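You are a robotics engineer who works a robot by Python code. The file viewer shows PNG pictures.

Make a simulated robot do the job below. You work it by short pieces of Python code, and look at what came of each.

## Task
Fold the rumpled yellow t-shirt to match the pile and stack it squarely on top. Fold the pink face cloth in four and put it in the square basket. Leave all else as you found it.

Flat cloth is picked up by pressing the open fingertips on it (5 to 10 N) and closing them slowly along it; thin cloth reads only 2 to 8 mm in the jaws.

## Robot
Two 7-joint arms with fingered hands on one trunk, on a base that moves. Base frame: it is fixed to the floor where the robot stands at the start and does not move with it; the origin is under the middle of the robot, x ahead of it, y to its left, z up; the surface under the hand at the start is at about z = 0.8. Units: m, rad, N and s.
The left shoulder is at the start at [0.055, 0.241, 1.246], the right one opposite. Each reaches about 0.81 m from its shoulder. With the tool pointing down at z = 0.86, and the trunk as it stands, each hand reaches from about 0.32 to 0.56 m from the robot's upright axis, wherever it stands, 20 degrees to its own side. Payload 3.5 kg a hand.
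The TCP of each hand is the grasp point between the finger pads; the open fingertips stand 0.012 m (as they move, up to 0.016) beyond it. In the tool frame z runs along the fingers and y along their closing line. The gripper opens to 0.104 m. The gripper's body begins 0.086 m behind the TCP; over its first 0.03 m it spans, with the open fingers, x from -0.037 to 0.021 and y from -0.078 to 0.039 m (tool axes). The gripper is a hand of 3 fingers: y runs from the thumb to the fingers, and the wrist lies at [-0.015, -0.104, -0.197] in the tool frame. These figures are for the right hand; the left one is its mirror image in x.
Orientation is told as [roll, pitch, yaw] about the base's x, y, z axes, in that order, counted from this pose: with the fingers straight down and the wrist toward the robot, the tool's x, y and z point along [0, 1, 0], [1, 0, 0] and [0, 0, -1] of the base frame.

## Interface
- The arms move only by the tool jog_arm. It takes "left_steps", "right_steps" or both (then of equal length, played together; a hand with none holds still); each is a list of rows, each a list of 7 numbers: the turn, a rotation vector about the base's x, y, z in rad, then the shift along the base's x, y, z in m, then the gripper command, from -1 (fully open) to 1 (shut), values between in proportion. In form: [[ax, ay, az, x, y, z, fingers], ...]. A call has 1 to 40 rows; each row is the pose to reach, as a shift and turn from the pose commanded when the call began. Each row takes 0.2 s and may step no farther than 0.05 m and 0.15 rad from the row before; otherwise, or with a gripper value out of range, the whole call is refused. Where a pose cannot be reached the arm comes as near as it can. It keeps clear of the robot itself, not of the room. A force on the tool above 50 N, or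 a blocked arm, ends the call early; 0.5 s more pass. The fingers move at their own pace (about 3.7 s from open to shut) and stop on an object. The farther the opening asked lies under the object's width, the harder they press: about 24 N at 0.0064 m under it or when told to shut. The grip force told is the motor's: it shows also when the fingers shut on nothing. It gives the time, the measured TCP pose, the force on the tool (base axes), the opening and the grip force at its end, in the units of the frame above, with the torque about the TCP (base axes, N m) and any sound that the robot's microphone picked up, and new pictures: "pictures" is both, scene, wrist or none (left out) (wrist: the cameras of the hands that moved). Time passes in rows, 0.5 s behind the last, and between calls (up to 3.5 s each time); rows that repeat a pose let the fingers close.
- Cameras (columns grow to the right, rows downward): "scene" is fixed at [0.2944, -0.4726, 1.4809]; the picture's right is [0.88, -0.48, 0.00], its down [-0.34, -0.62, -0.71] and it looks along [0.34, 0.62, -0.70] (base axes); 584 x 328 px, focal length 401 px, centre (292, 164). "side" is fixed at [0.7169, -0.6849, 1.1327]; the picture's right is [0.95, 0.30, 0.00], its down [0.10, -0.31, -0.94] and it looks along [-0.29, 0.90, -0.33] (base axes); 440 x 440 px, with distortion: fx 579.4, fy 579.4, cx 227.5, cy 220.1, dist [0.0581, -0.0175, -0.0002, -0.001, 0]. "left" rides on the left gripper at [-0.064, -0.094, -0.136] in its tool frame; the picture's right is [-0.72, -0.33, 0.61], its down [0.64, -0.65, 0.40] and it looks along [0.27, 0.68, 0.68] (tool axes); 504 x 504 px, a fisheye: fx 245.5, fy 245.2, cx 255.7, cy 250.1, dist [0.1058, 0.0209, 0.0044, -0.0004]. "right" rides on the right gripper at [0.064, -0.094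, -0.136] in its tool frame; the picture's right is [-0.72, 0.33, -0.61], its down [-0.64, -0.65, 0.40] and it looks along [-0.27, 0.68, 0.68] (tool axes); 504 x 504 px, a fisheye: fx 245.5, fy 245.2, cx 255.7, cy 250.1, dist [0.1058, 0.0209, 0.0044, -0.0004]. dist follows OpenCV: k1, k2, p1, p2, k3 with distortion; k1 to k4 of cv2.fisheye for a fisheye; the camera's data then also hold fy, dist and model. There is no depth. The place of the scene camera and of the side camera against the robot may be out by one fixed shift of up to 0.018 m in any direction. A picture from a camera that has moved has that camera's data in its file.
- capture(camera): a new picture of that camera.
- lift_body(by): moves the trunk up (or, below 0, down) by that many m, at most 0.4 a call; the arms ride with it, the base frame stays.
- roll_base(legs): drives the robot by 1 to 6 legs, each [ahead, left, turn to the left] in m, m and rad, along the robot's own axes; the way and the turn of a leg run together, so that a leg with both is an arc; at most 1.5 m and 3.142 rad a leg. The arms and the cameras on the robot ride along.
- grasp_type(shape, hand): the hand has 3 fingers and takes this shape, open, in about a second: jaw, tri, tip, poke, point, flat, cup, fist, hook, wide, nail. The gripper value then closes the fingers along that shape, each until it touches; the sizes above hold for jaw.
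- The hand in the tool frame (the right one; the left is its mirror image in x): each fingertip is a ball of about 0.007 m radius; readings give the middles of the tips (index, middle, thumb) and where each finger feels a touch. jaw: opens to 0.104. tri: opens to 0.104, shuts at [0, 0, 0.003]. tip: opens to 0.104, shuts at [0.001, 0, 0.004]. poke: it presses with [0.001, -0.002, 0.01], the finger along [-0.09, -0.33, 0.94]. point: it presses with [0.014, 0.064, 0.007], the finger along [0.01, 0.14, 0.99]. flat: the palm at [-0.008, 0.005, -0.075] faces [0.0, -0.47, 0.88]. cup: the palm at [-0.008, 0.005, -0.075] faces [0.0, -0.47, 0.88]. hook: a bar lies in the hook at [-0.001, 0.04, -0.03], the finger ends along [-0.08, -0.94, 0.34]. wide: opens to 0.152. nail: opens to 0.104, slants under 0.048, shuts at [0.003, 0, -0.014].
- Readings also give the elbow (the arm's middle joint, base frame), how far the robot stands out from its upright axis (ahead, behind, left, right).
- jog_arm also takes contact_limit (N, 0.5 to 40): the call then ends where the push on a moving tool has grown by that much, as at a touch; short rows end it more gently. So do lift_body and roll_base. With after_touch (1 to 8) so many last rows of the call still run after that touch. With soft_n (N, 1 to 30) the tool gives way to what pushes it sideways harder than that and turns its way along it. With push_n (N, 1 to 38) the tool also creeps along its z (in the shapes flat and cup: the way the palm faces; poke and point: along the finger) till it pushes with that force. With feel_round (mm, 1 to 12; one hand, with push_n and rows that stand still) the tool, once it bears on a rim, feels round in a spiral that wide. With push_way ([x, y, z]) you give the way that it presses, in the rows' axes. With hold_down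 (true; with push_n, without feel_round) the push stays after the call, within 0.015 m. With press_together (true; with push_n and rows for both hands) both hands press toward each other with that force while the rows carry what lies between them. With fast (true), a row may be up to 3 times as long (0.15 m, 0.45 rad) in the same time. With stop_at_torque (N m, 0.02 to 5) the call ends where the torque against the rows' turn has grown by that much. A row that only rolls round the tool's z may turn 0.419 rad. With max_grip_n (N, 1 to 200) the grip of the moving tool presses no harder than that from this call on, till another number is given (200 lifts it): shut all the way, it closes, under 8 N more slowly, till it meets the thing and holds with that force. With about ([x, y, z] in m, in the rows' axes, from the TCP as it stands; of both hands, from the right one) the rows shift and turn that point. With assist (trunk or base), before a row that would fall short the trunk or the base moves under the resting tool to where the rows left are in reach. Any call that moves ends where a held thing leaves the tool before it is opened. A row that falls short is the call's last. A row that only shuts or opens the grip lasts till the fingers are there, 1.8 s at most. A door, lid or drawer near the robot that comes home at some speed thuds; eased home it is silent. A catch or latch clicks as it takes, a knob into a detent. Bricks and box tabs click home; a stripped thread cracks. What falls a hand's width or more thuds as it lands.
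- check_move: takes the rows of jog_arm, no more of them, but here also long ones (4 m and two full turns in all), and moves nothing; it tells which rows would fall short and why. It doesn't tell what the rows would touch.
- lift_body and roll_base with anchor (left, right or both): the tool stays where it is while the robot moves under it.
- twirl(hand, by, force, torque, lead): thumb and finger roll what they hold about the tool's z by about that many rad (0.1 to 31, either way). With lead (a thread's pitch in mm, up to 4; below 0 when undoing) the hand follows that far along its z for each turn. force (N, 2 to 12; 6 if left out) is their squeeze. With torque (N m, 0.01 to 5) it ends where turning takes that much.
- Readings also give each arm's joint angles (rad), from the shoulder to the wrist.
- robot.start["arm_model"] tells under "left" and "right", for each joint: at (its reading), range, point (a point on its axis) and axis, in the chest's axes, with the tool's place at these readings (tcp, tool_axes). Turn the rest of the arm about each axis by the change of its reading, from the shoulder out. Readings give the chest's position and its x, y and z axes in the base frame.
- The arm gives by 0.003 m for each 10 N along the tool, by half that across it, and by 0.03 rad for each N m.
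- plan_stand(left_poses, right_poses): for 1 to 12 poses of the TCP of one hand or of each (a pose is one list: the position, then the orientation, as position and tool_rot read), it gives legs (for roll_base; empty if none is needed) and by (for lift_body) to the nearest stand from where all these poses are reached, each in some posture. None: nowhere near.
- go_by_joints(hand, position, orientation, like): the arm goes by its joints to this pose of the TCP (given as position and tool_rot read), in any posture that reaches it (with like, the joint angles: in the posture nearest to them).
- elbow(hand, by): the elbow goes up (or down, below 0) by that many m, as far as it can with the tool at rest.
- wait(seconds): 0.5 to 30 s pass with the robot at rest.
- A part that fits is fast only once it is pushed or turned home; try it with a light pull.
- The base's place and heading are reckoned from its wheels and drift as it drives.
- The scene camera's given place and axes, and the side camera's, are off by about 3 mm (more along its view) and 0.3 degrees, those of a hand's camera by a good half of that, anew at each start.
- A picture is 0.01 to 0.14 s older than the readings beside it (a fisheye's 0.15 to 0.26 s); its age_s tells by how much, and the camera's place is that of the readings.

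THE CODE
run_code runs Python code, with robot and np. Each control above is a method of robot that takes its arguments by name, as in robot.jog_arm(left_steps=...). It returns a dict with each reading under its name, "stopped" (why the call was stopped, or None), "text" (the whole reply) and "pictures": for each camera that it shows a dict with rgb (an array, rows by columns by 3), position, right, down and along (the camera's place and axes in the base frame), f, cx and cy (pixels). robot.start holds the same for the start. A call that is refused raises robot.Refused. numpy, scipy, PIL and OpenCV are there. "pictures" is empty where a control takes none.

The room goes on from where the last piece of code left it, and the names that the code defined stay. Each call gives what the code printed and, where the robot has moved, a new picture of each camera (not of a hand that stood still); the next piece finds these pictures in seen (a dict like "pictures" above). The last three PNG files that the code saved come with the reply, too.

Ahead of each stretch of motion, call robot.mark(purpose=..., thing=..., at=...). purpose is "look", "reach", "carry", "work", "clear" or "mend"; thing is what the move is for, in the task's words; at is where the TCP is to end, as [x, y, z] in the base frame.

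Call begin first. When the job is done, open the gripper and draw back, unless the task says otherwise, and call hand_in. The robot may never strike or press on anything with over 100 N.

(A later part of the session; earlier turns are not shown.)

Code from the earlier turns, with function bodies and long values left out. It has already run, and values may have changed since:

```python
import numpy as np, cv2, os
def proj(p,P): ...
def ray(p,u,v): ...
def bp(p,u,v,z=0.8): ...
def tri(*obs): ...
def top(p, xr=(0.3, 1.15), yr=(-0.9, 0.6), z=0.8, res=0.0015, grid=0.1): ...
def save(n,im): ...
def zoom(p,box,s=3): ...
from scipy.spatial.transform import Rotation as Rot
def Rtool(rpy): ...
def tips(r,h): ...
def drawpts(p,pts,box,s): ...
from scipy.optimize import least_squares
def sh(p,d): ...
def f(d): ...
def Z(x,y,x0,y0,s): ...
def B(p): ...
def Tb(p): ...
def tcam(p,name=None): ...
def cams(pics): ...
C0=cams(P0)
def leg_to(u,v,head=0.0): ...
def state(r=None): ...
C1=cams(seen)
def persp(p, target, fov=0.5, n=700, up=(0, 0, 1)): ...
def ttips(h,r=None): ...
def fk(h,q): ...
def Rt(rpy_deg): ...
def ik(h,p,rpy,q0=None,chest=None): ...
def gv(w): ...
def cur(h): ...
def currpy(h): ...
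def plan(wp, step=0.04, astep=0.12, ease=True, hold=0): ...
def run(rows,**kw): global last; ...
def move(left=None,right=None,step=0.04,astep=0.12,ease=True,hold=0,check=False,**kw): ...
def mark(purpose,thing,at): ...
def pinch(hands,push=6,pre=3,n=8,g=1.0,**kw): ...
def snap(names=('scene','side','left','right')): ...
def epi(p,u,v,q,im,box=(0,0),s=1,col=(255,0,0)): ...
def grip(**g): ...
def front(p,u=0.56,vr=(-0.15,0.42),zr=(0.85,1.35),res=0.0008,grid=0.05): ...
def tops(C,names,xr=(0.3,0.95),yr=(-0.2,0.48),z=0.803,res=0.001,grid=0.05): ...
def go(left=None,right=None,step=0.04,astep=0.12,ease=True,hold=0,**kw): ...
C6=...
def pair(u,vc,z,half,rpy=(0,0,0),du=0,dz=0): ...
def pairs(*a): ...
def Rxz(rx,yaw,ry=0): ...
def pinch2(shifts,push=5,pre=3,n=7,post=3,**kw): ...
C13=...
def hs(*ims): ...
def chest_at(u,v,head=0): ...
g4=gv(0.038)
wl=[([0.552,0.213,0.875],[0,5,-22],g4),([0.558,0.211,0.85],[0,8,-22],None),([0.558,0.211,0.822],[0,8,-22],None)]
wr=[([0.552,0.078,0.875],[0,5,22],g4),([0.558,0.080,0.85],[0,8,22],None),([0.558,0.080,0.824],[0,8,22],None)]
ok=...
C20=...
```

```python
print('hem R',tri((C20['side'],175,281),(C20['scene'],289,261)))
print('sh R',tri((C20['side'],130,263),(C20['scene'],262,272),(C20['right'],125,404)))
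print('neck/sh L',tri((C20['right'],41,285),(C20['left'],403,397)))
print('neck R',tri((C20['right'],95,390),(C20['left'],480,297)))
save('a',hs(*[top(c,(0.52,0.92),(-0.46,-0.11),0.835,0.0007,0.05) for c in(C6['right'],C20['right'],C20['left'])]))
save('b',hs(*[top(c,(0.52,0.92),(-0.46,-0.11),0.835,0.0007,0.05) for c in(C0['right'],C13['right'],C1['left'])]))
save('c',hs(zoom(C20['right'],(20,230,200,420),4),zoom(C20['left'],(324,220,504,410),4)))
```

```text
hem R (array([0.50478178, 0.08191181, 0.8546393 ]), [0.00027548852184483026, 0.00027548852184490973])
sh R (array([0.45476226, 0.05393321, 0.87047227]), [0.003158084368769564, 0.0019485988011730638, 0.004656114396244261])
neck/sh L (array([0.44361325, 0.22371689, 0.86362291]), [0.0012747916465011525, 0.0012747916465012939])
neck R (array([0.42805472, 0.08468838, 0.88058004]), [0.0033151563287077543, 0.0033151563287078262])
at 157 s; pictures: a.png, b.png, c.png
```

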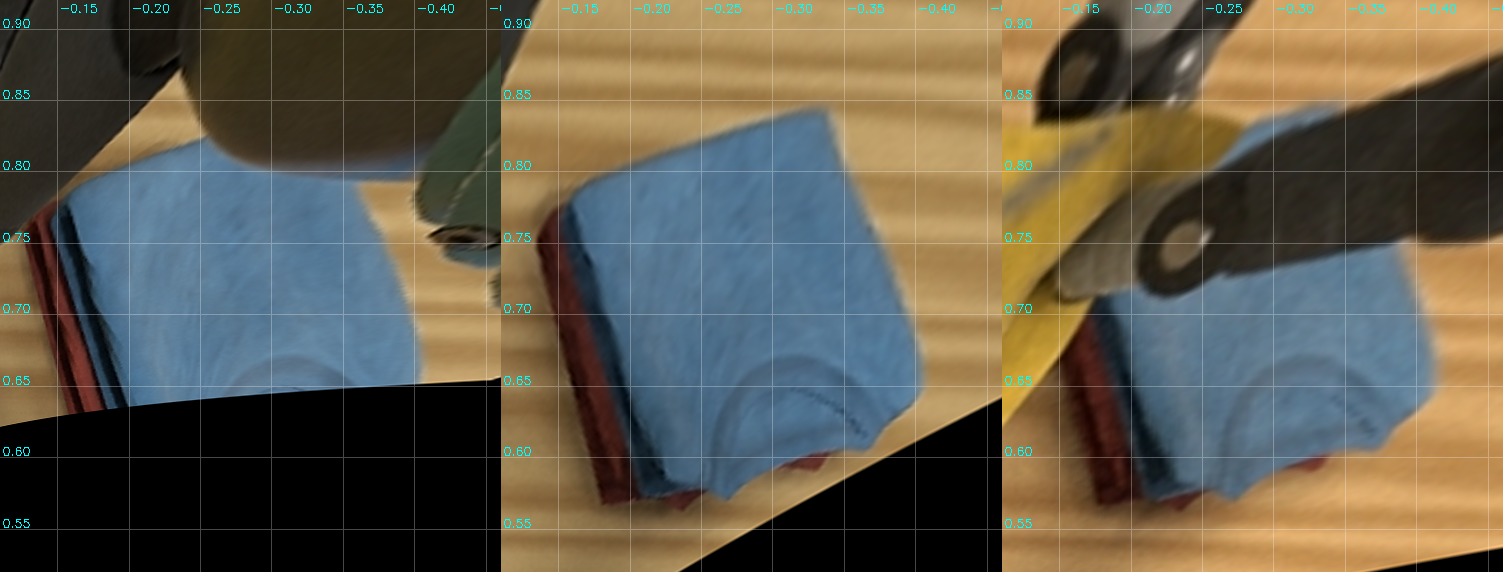

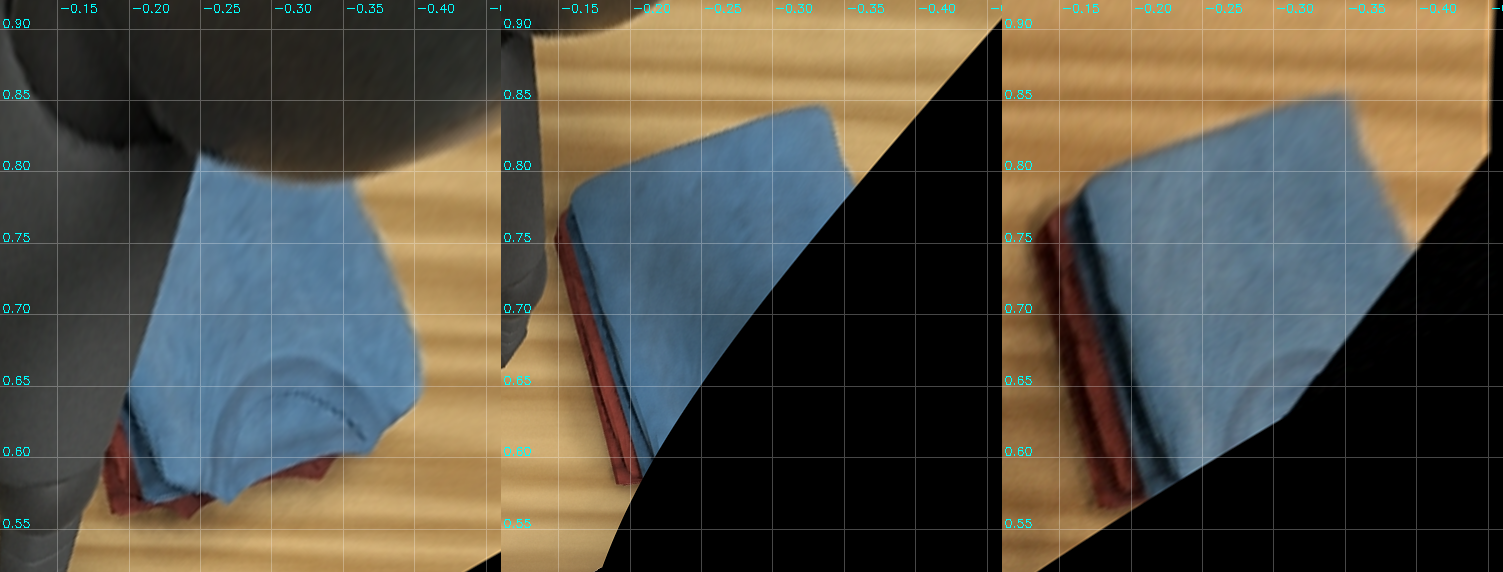

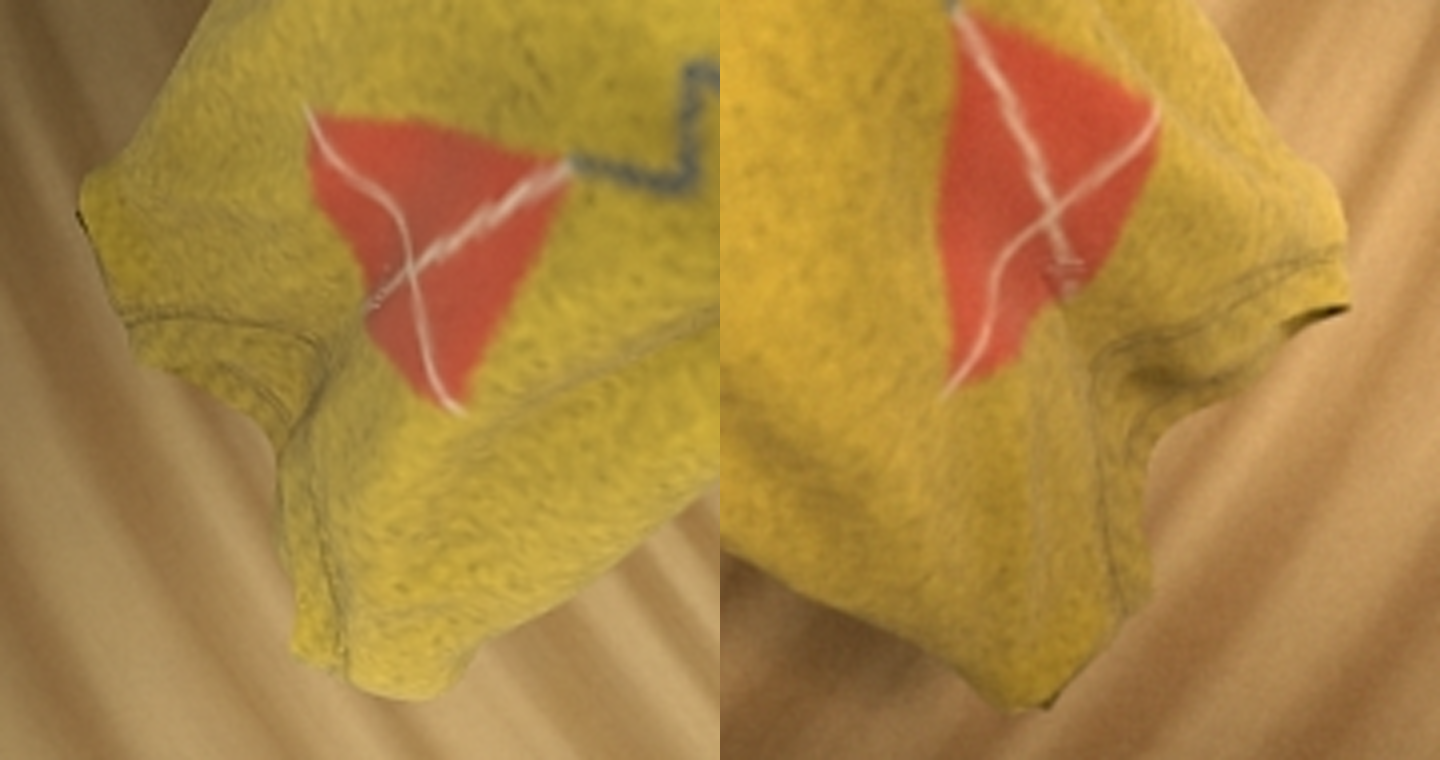

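```python
ok=go(**pairs((0.455,0.1453,1.092,0.0685,(0,-10,22))),step=0.02)
if ok:
    last=robot.roll_base(legs=[leg_to(0.095,-0.38,np.radians(12))]);state()
    C21=snap()
    save('a',hs(*[top(C21[n],(0.5,0.92),(-0.48,-0.08),0.835,0.0007,0.05) for n in('left','right')]))
```

```text
left uvz [ 0.5593 -0.2097  1.0915] rpy [ -0.  -10.3 -10.9] F [0.1 0.  0.4] w 0.0074 g 23.8 elb [0.375 0.039 1.086] q [1.473, 0.431, -0.785, 2.135, 0.899, -1.838, 0.866]
right uvz [ 0.5859 -0.3443  1.0918] rpy [  0.2 -10.1  33.4] F [-0.6  1.6  0.5] w 0.0074 g 23.6 elb [ 0.503 -0.692  1.163] q [1.782, 0.614, -1.147, 2.129, 1.094, -1.546, 1.052]
base [ 0.0863 -0.3744] 11.26 chest [ 0.151 -0.361  1.147] t 161.5 stopped None
at 162 s; pictures: scene, right, left, side, a.png
```

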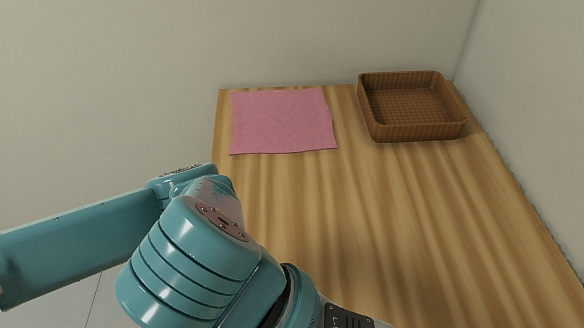

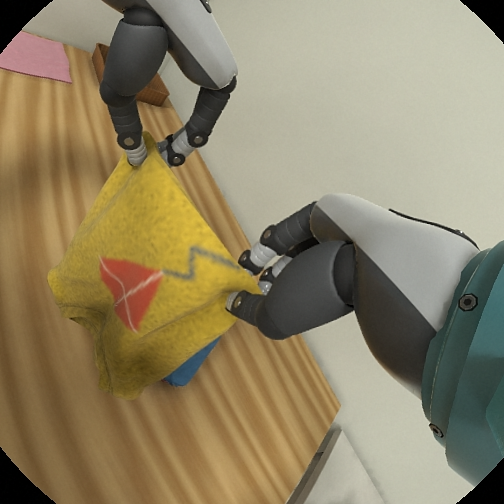

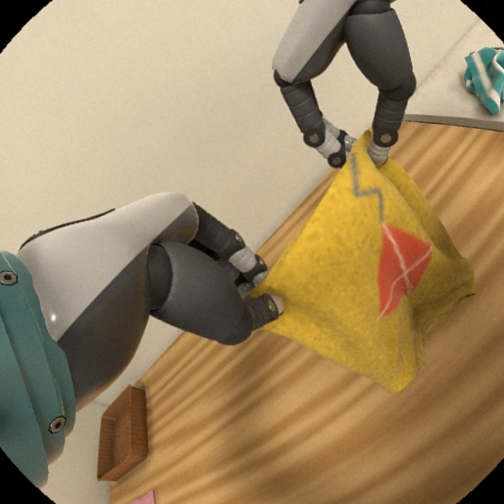

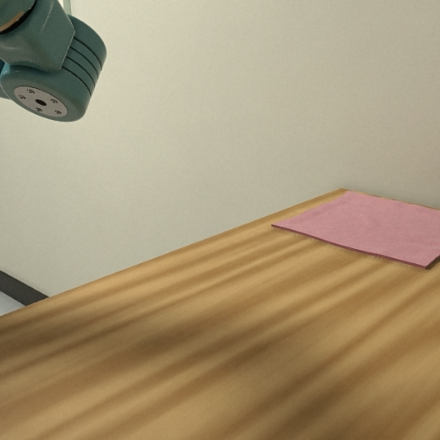

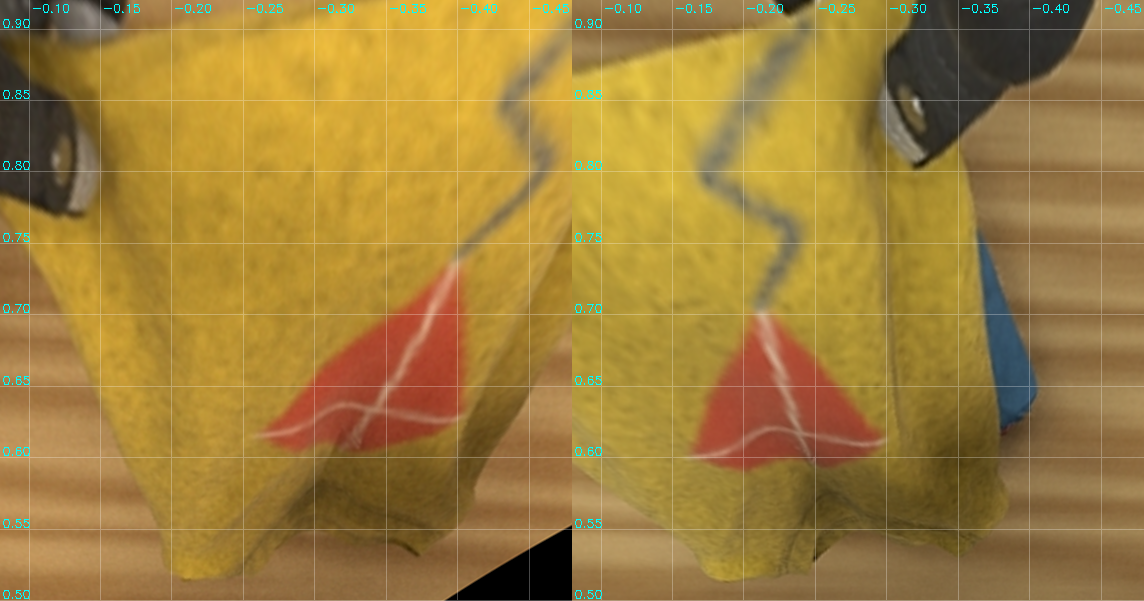

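```python
PA=np.radians(18);a_=np.array([np.cos(PA),np.sin(PA),0]);b_=np.array([-np.sin(PA),np.cos(PA),0]);O=np.array([0.817,-0.249,0])
def ppair(s,z,half=0.0685,pitch=0,t=0,yaw=22):
    c=O+s*a_+t*b_+[0,0,z]
    return (c+half*b_,[0,pitch,18-yaw],None),(c-half*b_,[0,pitch,18+yaw],None)
def ppairs(*a):
    x=[ppair(*i) for i in a];return dict(left=[i[0] for i in x],right=[i[1] for i in x])
ok=go(**ppairs((-0.243,1.075,0.0685,-10)),step=0.02,hold=2)
if ok:
    ok=go(**ppairs((-0.228,1.058,0.0685,-9),(-0.198,1.037,0.0685,-8),(-0.14,0.997,0.0685,-5),(-0.085,0.947,0.0685,-2),(-0.042,0.897,0.0685,0),(-0.020,0.866,0.0685,0)),step=0.016)
    state();C22=snap()
    save('a',hs(*[top(C22[n],(0.5,0.92),(-0.48,-0.08),0.85,0.0007,0.05) for n in('left','right')]))
```

```text
left uvz [ 0.7762 -0.1895  0.8658] rpy [ 0.1 -0.1 -4. ] F [ 0.1 -0.4  1.2] w 0.0071 g 24.8 elb [ 0.411 -0.069  1.064] q [1.452, 0.073, -1.175, 0.794, 0.829, -1.018, 0.454]
right uvz [ 0.8185 -0.3205  0.867 ] rpy [-0.1  0.  40. ] F [-1.1  2.   1.2] w 0.0074 g 24.2 elb [ 0.509 -0.544  1.081] q [1.513, 0.117, -1.225, 0.6, 1.22, -0.906, -0.073]
base [ 0.0864 -0.3747] 11.26 chest [ 0.151 -0.361  1.147] t 169.2 stopped None
at 169 s; pictures: scene, right, left, side, a.png
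```

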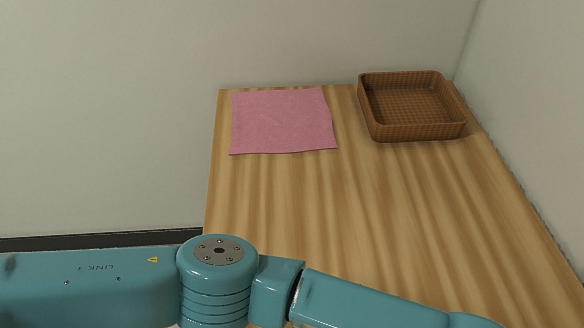

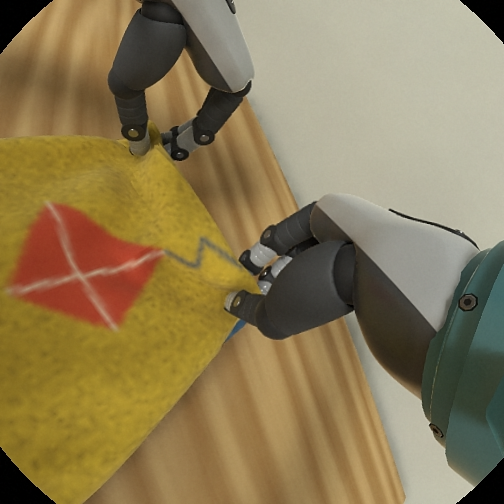

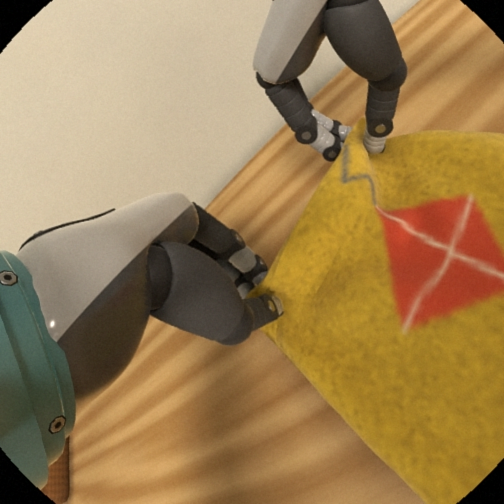

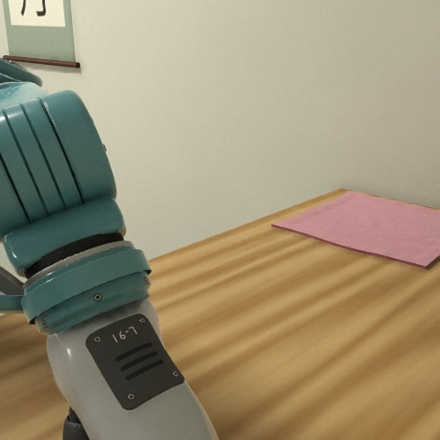

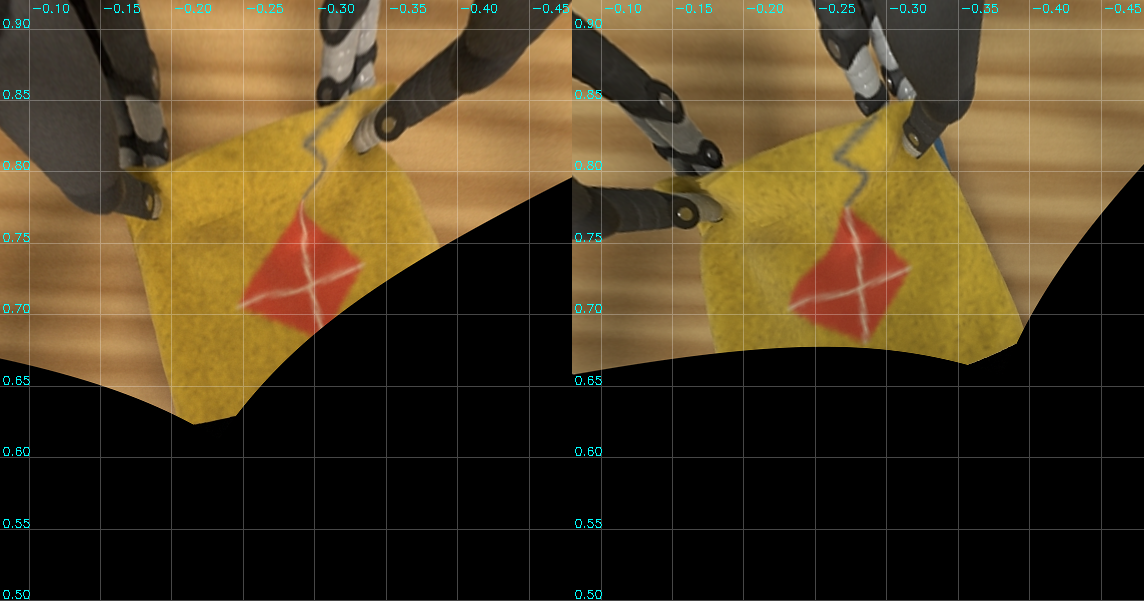

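```python
ok=go(**ppairs((-0.015,0.857,0.0685,0)),step=0.01)
if ok:
    mark('clear','folded yellow t-shirt',O-0.17*a_-0.12*b_+[0,0,0.99])
    g2=gv(0.03);fr=(0.2,0.4,0.6,0.8,1,1)
    dl=np.array([np.cos(np.radians(-4)),np.sin(np.radians(-4)),0]);dr=np.array([np.cos(np.radians(40)),np.sin(np.radians(40)),0])
    run({h+'_steps':[[0,0,0,*B((0.009*d+[0,0,0.003])*f).tolist(),1+(g2-1)*f] for f in fr] for h,d in(('left',dl),('right',dr))})
    ok=go(**ppairs((-0.010,0.90,0.072,-2),(-0.07,0.96,0.10,-3),(-0.19,0.985,0.14,0,0,30)),step=0.03)
    state();C23=snap()
    save('a',hs(*[top(C23[n],(0.5,0.92),(-0.48,-0.08),0.86,0.0007,0.05) for n in('left','right')]))
    Va=persp(C23['left'],[0.71,-0.285,0.84],1.15,750);Vb=persp(C23['right'],[0.71,-0.285,0.84],1.15,750);save('b',hs(Va['rgb'],Vb['rgb']))
```

```text
>> right hand out of reach, approached as far as the arm can: row 5 (row 5: the arm is stretched; short by 0.004 m and 0.0 rad)
left uvz [ 0.5921 -0.1746  0.9842] rpy [  0.1   0.1 -12.1] F [0.9 0.9 0.4] w 0.0295 g 0.0 elb [0.344 0.078 1.084] q [1.468, 0.609, -1.098, 1.955, 0.986, -1.494, 0.789]
right uvz [ 0.6789 -0.4409  0.9842] rpy [ 0.1 -0.3 47.9] F [-0.   1.3  1.2] w 0.0298 g 0.0 elb [ 0.47  -0.758  1.121] q [1.6, 0.86, -1.25, 1.782, 1.349, -1.162, 0.276]
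base [ 0.0865 -0.3747] 11.26 chest [ 0.151 -0.361  1.148] t 175.6 stopped None
at 176 s; pictures: scene, right, left, side, a.png, b.png
```

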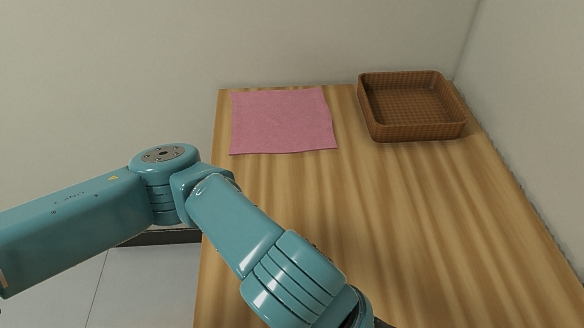

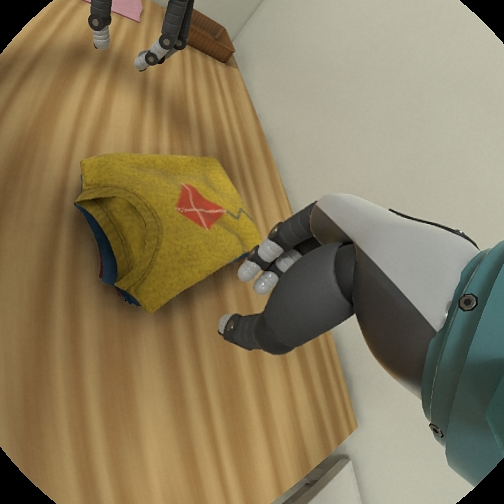

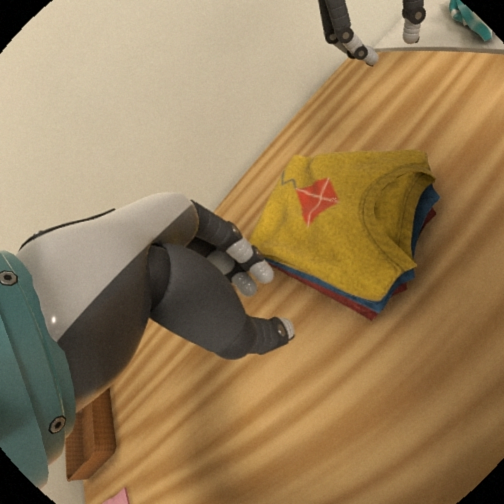

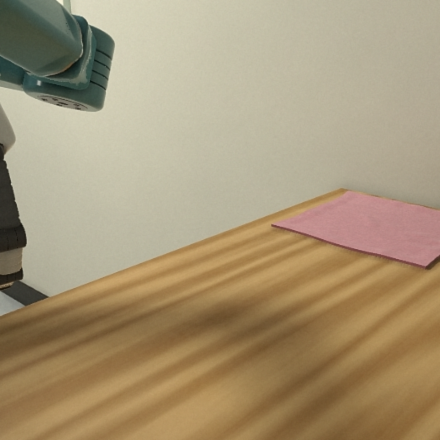

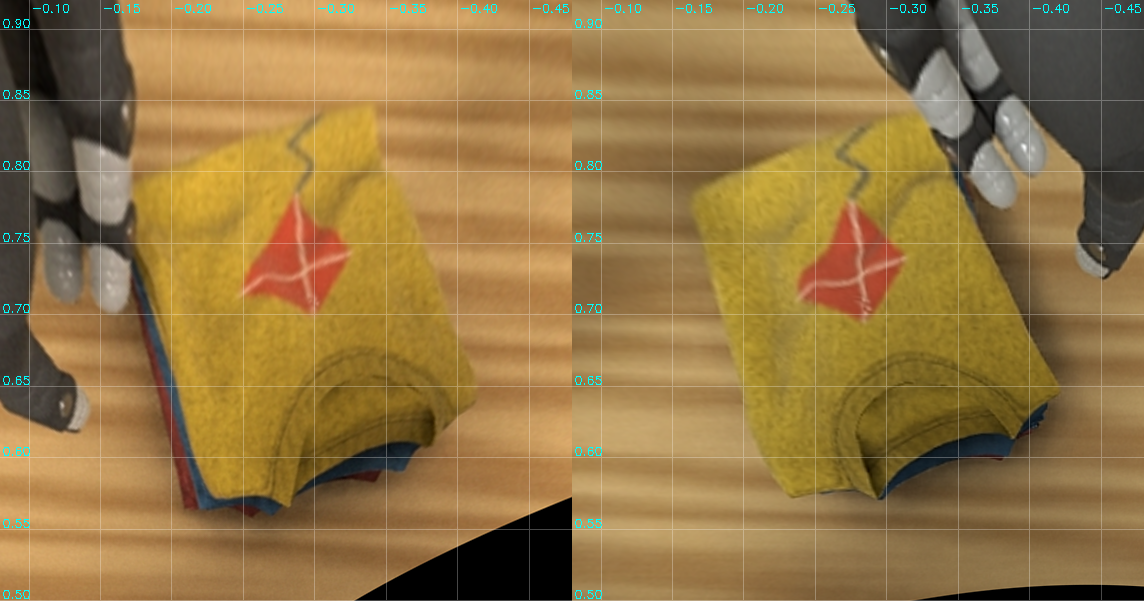

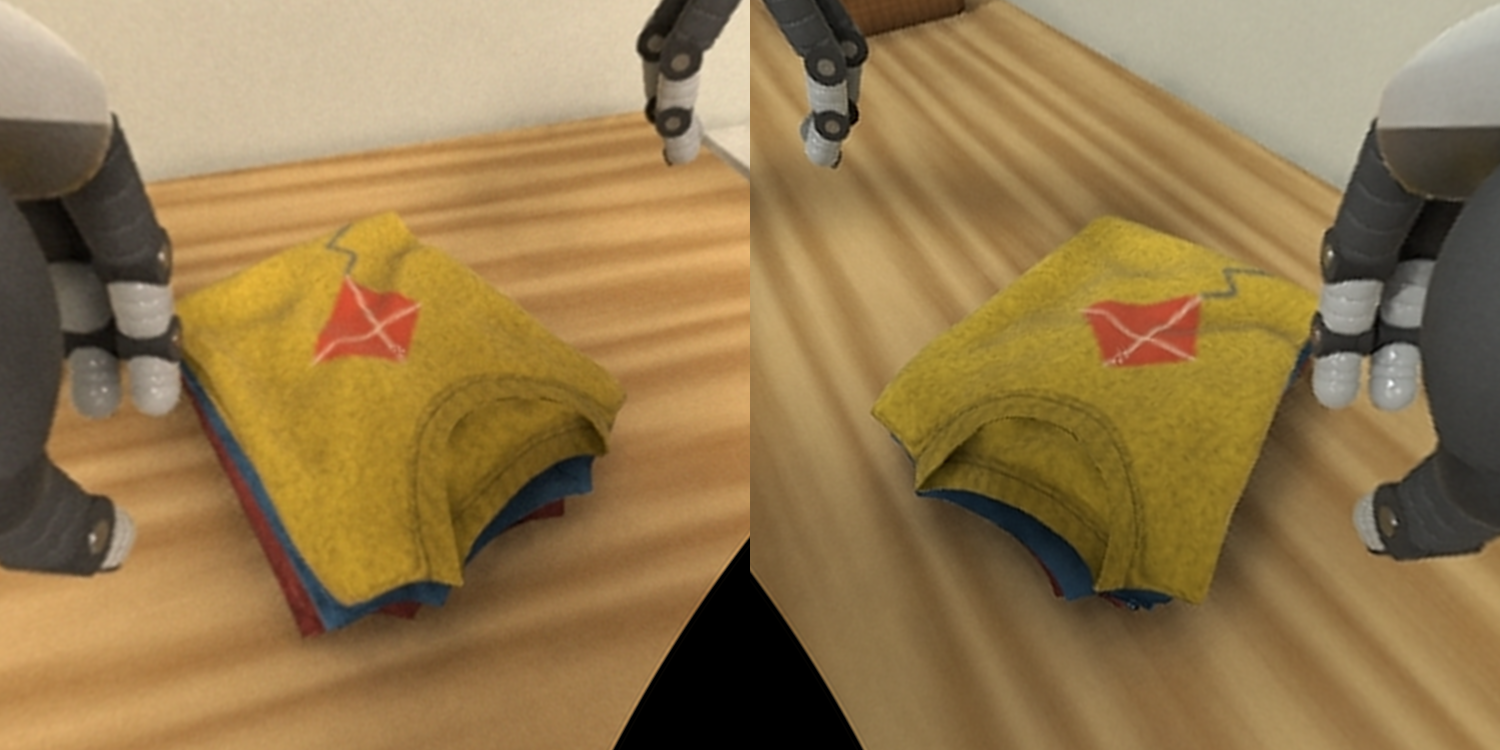

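```python
for n,a,b in[('kite tail',(350,277),(450,297)),('kite L',(313,363),(333,311)),('kite R',(422,302),(447,360)),('kite X',(377,328),(397,338)),('kite top',(406,358),(355,365)),('neck L',(461,585),(167,490)),('neck R',(607,453),(347,590)),('NL',(347,604),(122,413)),('NR',(626,400),(450,603)),('zig',(327,246),(478,270))]:
    X,e=tri((Va,*a),(Vb,*b));print(n,X.round(3),np.round(e,4))
# dense height by plane sweep
zs=np.arange(0.83,0.90,0.002);sc_=[]
def gray(im):
    g=cv2.cvtColor(im,cv2.COLOR_RGB2GRAY).astype(np.float32);return cv2.GaussianBlur(g,(0,0),1.0)-cv2.GaussianBlur(g,(0,0),5)
for z in zs:
    A_=gray(top(C23['left'],(0.55,0.87),(-0.43,-0.14),z,0.001,0));B_=gray(top(C23['right'],(0.55,0.87),(-0.43,-0.14),z,0.001,0))
    f=lambda x:cv2.GaussianBlur(x,(0,0),9);sc_.append(f(A_*B_)/np.sqrt(f(A_*A_)*f(B_*B_)+1e-3))
sc_=np.array(sc_);Zm=zs[sc_.argmax(0)];cf=sc_.max(0)
for s in np.arange(-0.015,-0.23,-0.03):
    row=[]
    for t in np.arange(0.075,-0.08,-0.025):
        p=O+s*a_+t*b_;i=int((0.87-p[0])/0.001);j=int((-0.14-p[1])/0.001);row.append('%3d(%.1f)'%((Zm[i,j]-0.8)*1000,cf[i,j]))
    print('%.3f'%s,' '.join(row))
```

```text
kite tail [ 0.768 -0.285  0.873] [0.0006 0.0006]
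kite L [ 0.707 -0.247  0.868] [0.0001 0.0001]
kite R [ 0.733 -0.322  0.872] [0.0001 0.0001]
kite X [ 0.723 -0.29   0.869] [0.0005 0.0005]
kite top [ 0.687 -0.296  0.877] [0.0002 0.0002]
neck L [ 0.571 -0.285  0.846] [0.0011 0.0011]
neck R [ 0.614 -0.387  0.851] [0.0017 0.0017]
NL [ 0.573 -0.231  0.856] [0.0005 0.0005]
NR [ 0.647 -0.42   0.847] [0.0035 0.0035]
zig [ 0.8   -0.278  0.875] [0.0004 0.0004]
-0.015  69(0.4)  95(0.8)  95(0.9)  91(0.9)  91(0.7)  73(0.7)  81(0.3)
-0.045  67(0.3)  63(0.6)  67(0.7)  71(0.7)  71(0.8)  71(0.6)  67(0.3)
-0.075  69(0.4)  65(0.3)  71(0.8)  69(0.8)  69(0.8)  71(0.8)  73(0.3)
-0.105  69(0.4)  69(0.4)  73(0.9)  71(0.9)  71(0.9)  71(0.9)  73(0.3)
-0.135  69(0.4)  73(0.5)  77(0.7)  73(0.7)  71(0.8)  73(0.6)  69(0.4)
-0.165  69(0.5)  71(0.6)  77(0.7)  75(0.7)  73(0.7)  73(0.6)  71(0.3)
-0.195  71(0.5)  73(0.4)  77(0.5)  79(0.7)  75(0.5)  71(0.5)  69(0.5)
-0.225  35(0.5)  41(0.2)  63(0.3)  63(0.8)  77(0.5)  37(0.6)  37(0.3)
at 176 s; pictures: none, as the robot has not moved
```

```python
save('a',hs(top(C23['scene'],(0.33,0.72),(0.37,0.75),0.804,0.0006,0.025),top(C1['left'],(0.33,0.72),(0.37,0.75),0.804,0.0006,0.025)))
ch=chest_at(0.02,0.18)
for v in(0.44,0.10,0.35):
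    print(v,ik('left',[0.625,v,0.815],[0,0,-65],q0=[1.1,0.3,-0.5,1.0,1.0,-1.3,-0.8],chest=ch),ik('right',[0.405,v,0.815],[0,0,80],q0=[1.25,-0.1,-1.5,1.5,1.0,-1.0,0.2],chest=ch))
mark('reach','pink face cloth',[0.405,0.44,0.815])
last=robot.roll_base(legs=[leg_to(0.02,0.18,0)]);state()
```

```text
0.44 (array([ 0.98,  0.49, -0.4 ,  1.13,  1.18, -1.44, -1.  ]), 0.0, array([0.318, 0.555, 0.974]), array([0.595, 0.541, 1.012])) (array([ 1.27, -0.31, -1.5 ,  1.2 ,  1.  , -0.96,  0.11]), 0.0, array([0.354, 0.059, 1.018]), array([0.402, 0.335, 1.012]))
0.1 (array([ 1.15, -0.16, -0.69,  0.85,  0.8 , -1.16, -0.55]), 0.0, array([0.36 , 0.354, 0.996]), array([0.595, 0.201, 1.012])) (array([ 1.23,  0.84, -1.45,  2.14,  1.22, -0.88, -0.14]), 0.0, array([ 0.3  , -0.265,  1.037]), array([ 0.402, -0.005,  1.012]))
0.35 (array([ 0.97,  0.37, -0.49,  1.23,  1.08, -1.39, -0.81]), 0.0, array([0.327, 0.518, 0.962]), array([0.595, 0.451, 1.012])) (array([ 1.27,  0.01, -1.5 ,  1.6 ,  0.97, -1.01,  0.19]), 0.0, array([ 0.373, -0.034,  1.006]), array([0.402, 0.245, 1.012]))
left uvz [0.5496 0.2767 0.9843] rpy [  0.1   0.1 -22.9] F [0.8 1.  0.6] w 0.0295 g 0.0 elb [0.352 0.57  1.084] q [1.47, 0.607, -1.098, 1.951, 0.988, -1.496, 0.787]
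right uvz [ 5.853e-01 -7.000e-04  9.846e-01] rpy [ 0.2 -0.3 37.1] F [-0.   1.5  0.8] w 0.0298 g 0.0 elb [ 0.32  -0.274  1.121] q [1.602, 0.86, -1.25, 1.778, 1.351, -1.164, 0.276]
base [0.0176 0.1734] 0.72 chest [0.081 0.176 1.148] t 179.1 stopped None
at 179 s; pictures: scene, right, left, side, a.png
```

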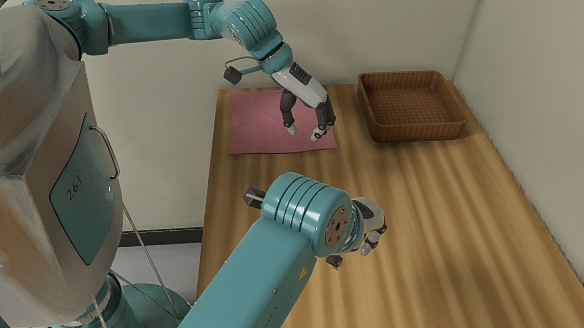

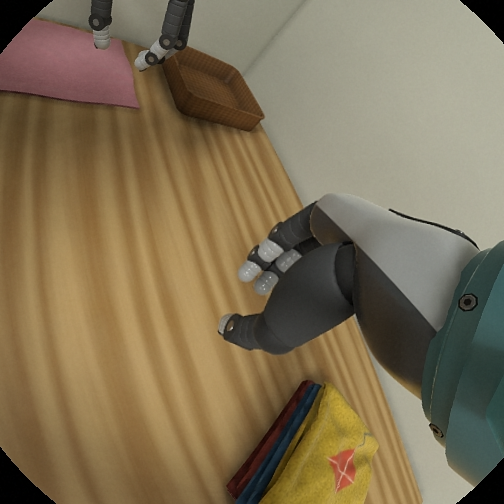

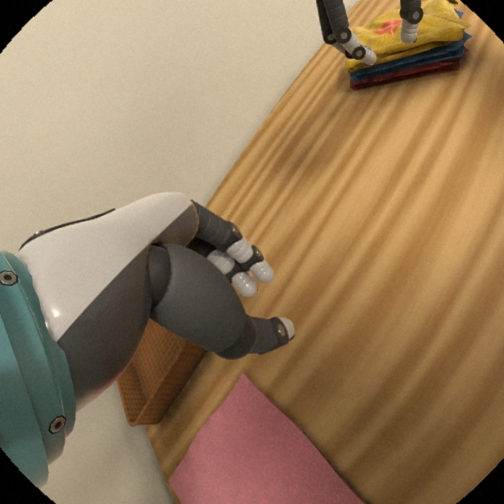

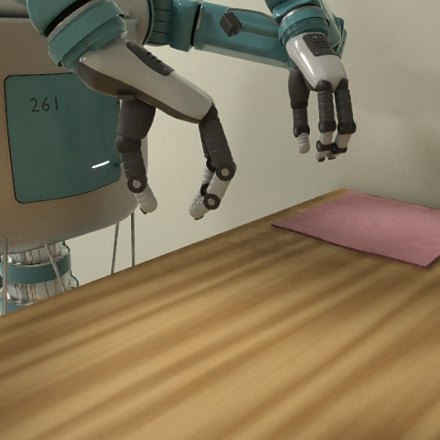

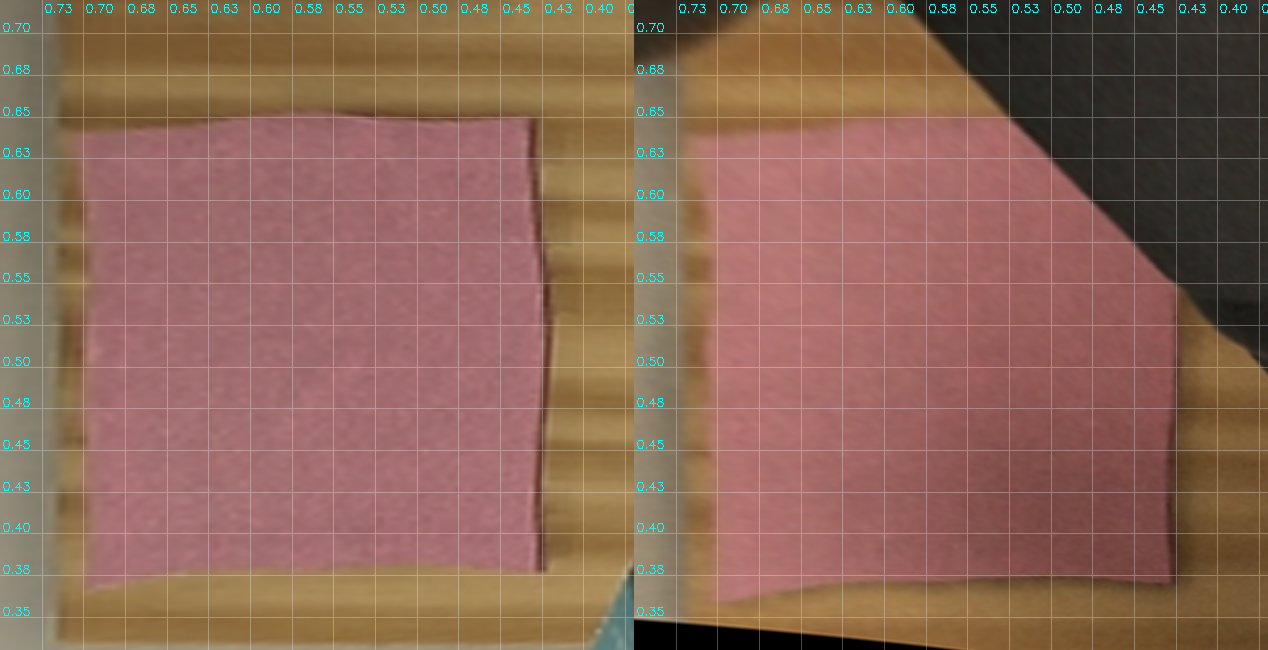

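```python
C24=snap();T2=np.vstack([ttips('left'),ttips('right')])
save('a',hs(drawpts(C24['scene'],T2,(270,100,400,280),4),drawpts(C24['side'],T2,(120,110,370,230),4)))
save('b',hs(persp(C24['left'],[0.71,-0.285,0.84],0.6,750)['rgb'],persp(C24['right'],[0.71,-0.285,0.84],0.9,750)['rgb']))
save('c',hs(top(C24['left'],(0.5,0.72),(0.37,0.75),0.804,0.0006,0.025),top(C24['right'],(0.33,0.72),(0.37,0.75),0.804,0.0006,0.025)))
```

```text
at 179 s; pictures: a.png, b.png, c.png
```

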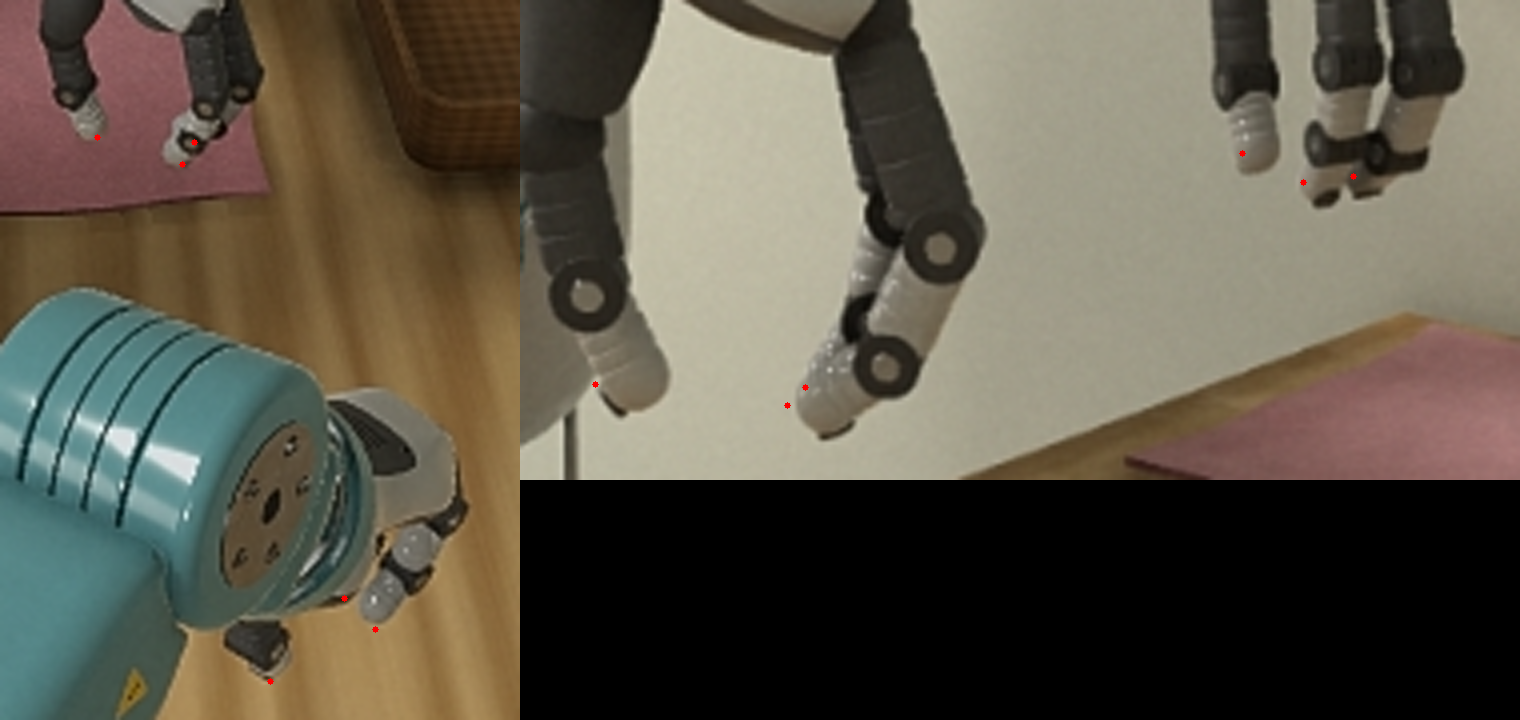

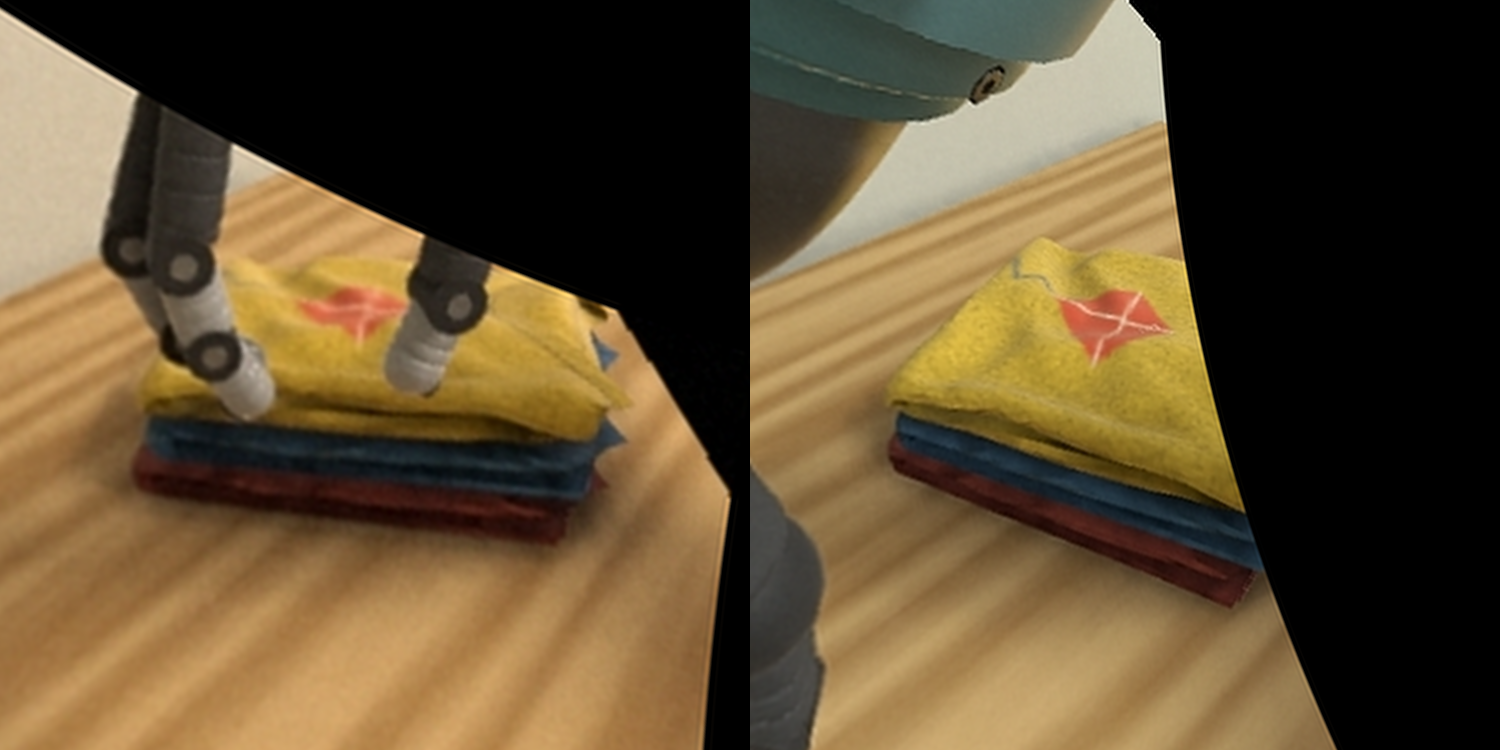

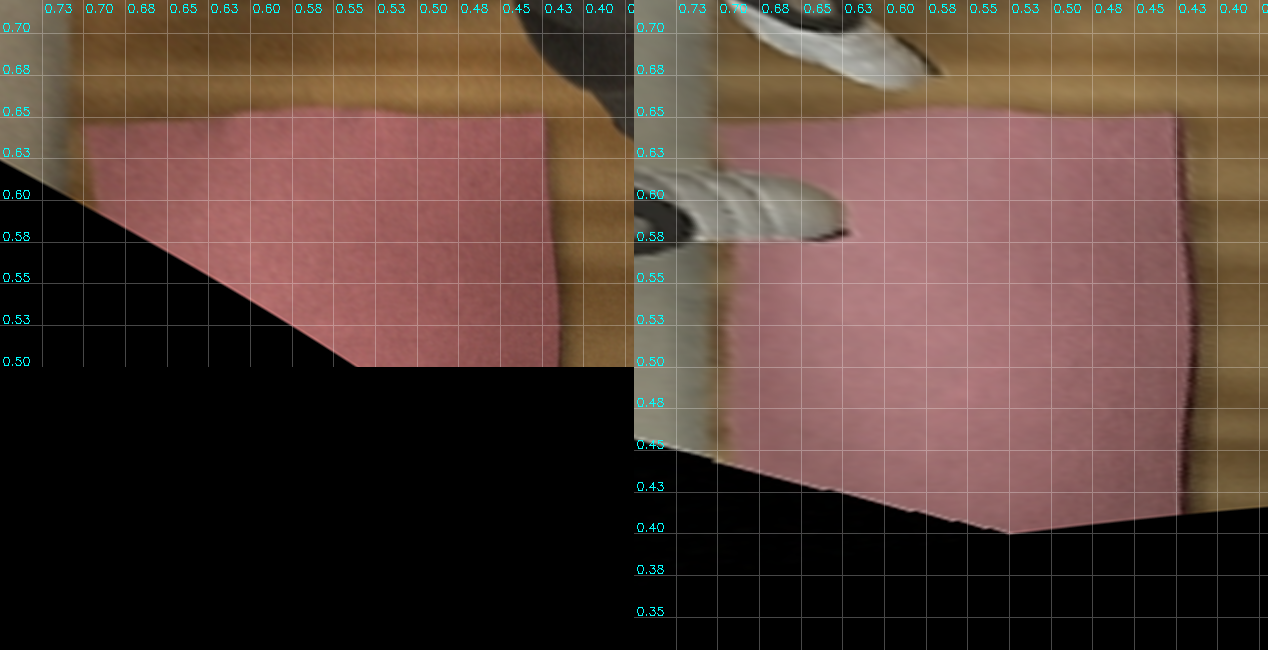

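```python
DR=np.zeros(3)
def corr(q,d):
    Q=Rot.from_euler('z',d[2]).as_matrix();c=np.array([0.5,0.3,0]);q=dict(q)
    q['position']=c+Q@(q['position']-c)+[d[0],d[1],0]
    for k in('right','down','along'):q[k]=Q@q[k]
    return q
obs=[('scene',2,292,130.75),('scene',0,314,137.75),('scene',4,364,251.25),('scene',5,337.5,265.75),('side',5,149,204.5),('side',4,195.75,210.75),('side',2,303.5,147.5),('side',0,320,155.25)]
o=least_squares(lambda d:np.concatenate([proj(corr(C24[c],d),T2[i])[0]-[u,v] for c,i,u,v in obs]),np.zeros(3));DR=o.x;print(DR,o.fun.round(1))
_snap=snap
def snap(names=('scene','side','left','right')):
    return {k:(corr(v,DR) if k in('scene','side') else v) for k,v in _snap(names).items()}
def W(p):
    Q=Rot.from_euler('z',DR[2]).as_matrix();c=np.array([0.5,0.3,0]);return c+Q@(np.array(p)-c)+[DR[0],DR[1],0]
for p in[(0.376,0.428,0.804),(0.648,0.434,0.804),(0.641,0.707,0.804),(0.365,0.70,0.804),(0.8625,0.5635,0.8)]:print(W(p).round(3))
```

```text
[ 0.00059965 -0.0075692  -0.01244303] [ 1.4  0.5  0.5 -0.   0.2  0.1  0.9 -1.2 -0.9 -0.2  0.3 -1.5 -0.  -0.8
 -0.9 -1.4]
[0.378 0.422 0.804]
[0.65  0.425 0.804]
[0.647 0.698 0.804]
[0.371 0.694 0.804]
[0.866 0.551 0.8  ]
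at 179 s; pictures: none, as the robot has not moved
```

```python
g3=gv(0.028)
wl=[([0.60,0.36,0.945],Rxz(0,-45),g3),([0.62,0.42,0.89],Rxz(4,-65),None),([0.622,0.432,0.845],Rxz(5,-70),None),([0.622,0.432,0.818],Rxz(5,-70),None)]
wr=[([0.47,0.16,0.94],Rxz(0,60),g3),([0.41,0.36,0.885],Rxz(4,78),None),([0.405,0.431,0.845],Rxz(5,82),None),([0.405,0.431,0.818],Rxz(5,82),None)]
ok=go(left=wl,right=wr,step=0.032)
if ok: state();print(ttips('left'),ttips('right'))
```

```text
left uvz [0.622  0.4321 0.8176] rpy [  1.7   4.7 -69.8] F [2.  2.  1.8] w 0.0282 g 0.0 elb [0.328 0.58  1.033] q [1.239, 0.642, -1.009, 1.084, 1.553, -1.222, -0.991]
right uvz [0.4047 0.4314 0.8175] rpy [ 0.5 -5.  81.8] F [0.2 3.3 1.9] w 0.0279 g 0.1 elb [0.362 0.033 1.024] q [1.314, -0.223, -1.567, 1.278, 1.065, -0.815, 0.117]
base [0.0175 0.1737] 0.72 chest [0.08  0.176 1.149] t 183.3 stopped None
[[0.62376387 0.41028779 0.81218113]
 [0.64048967 0.41491553 0.81248402]
 [0.61402403 0.45296383 0.81621859]] [[0.40183766 0.45348404 0.81551078]
 [0.41818541 0.45058017 0.81481172]
 [0.40014913 0.41021432 0.81211524]]
at 183 s; pictures: scene, right, left, side
```

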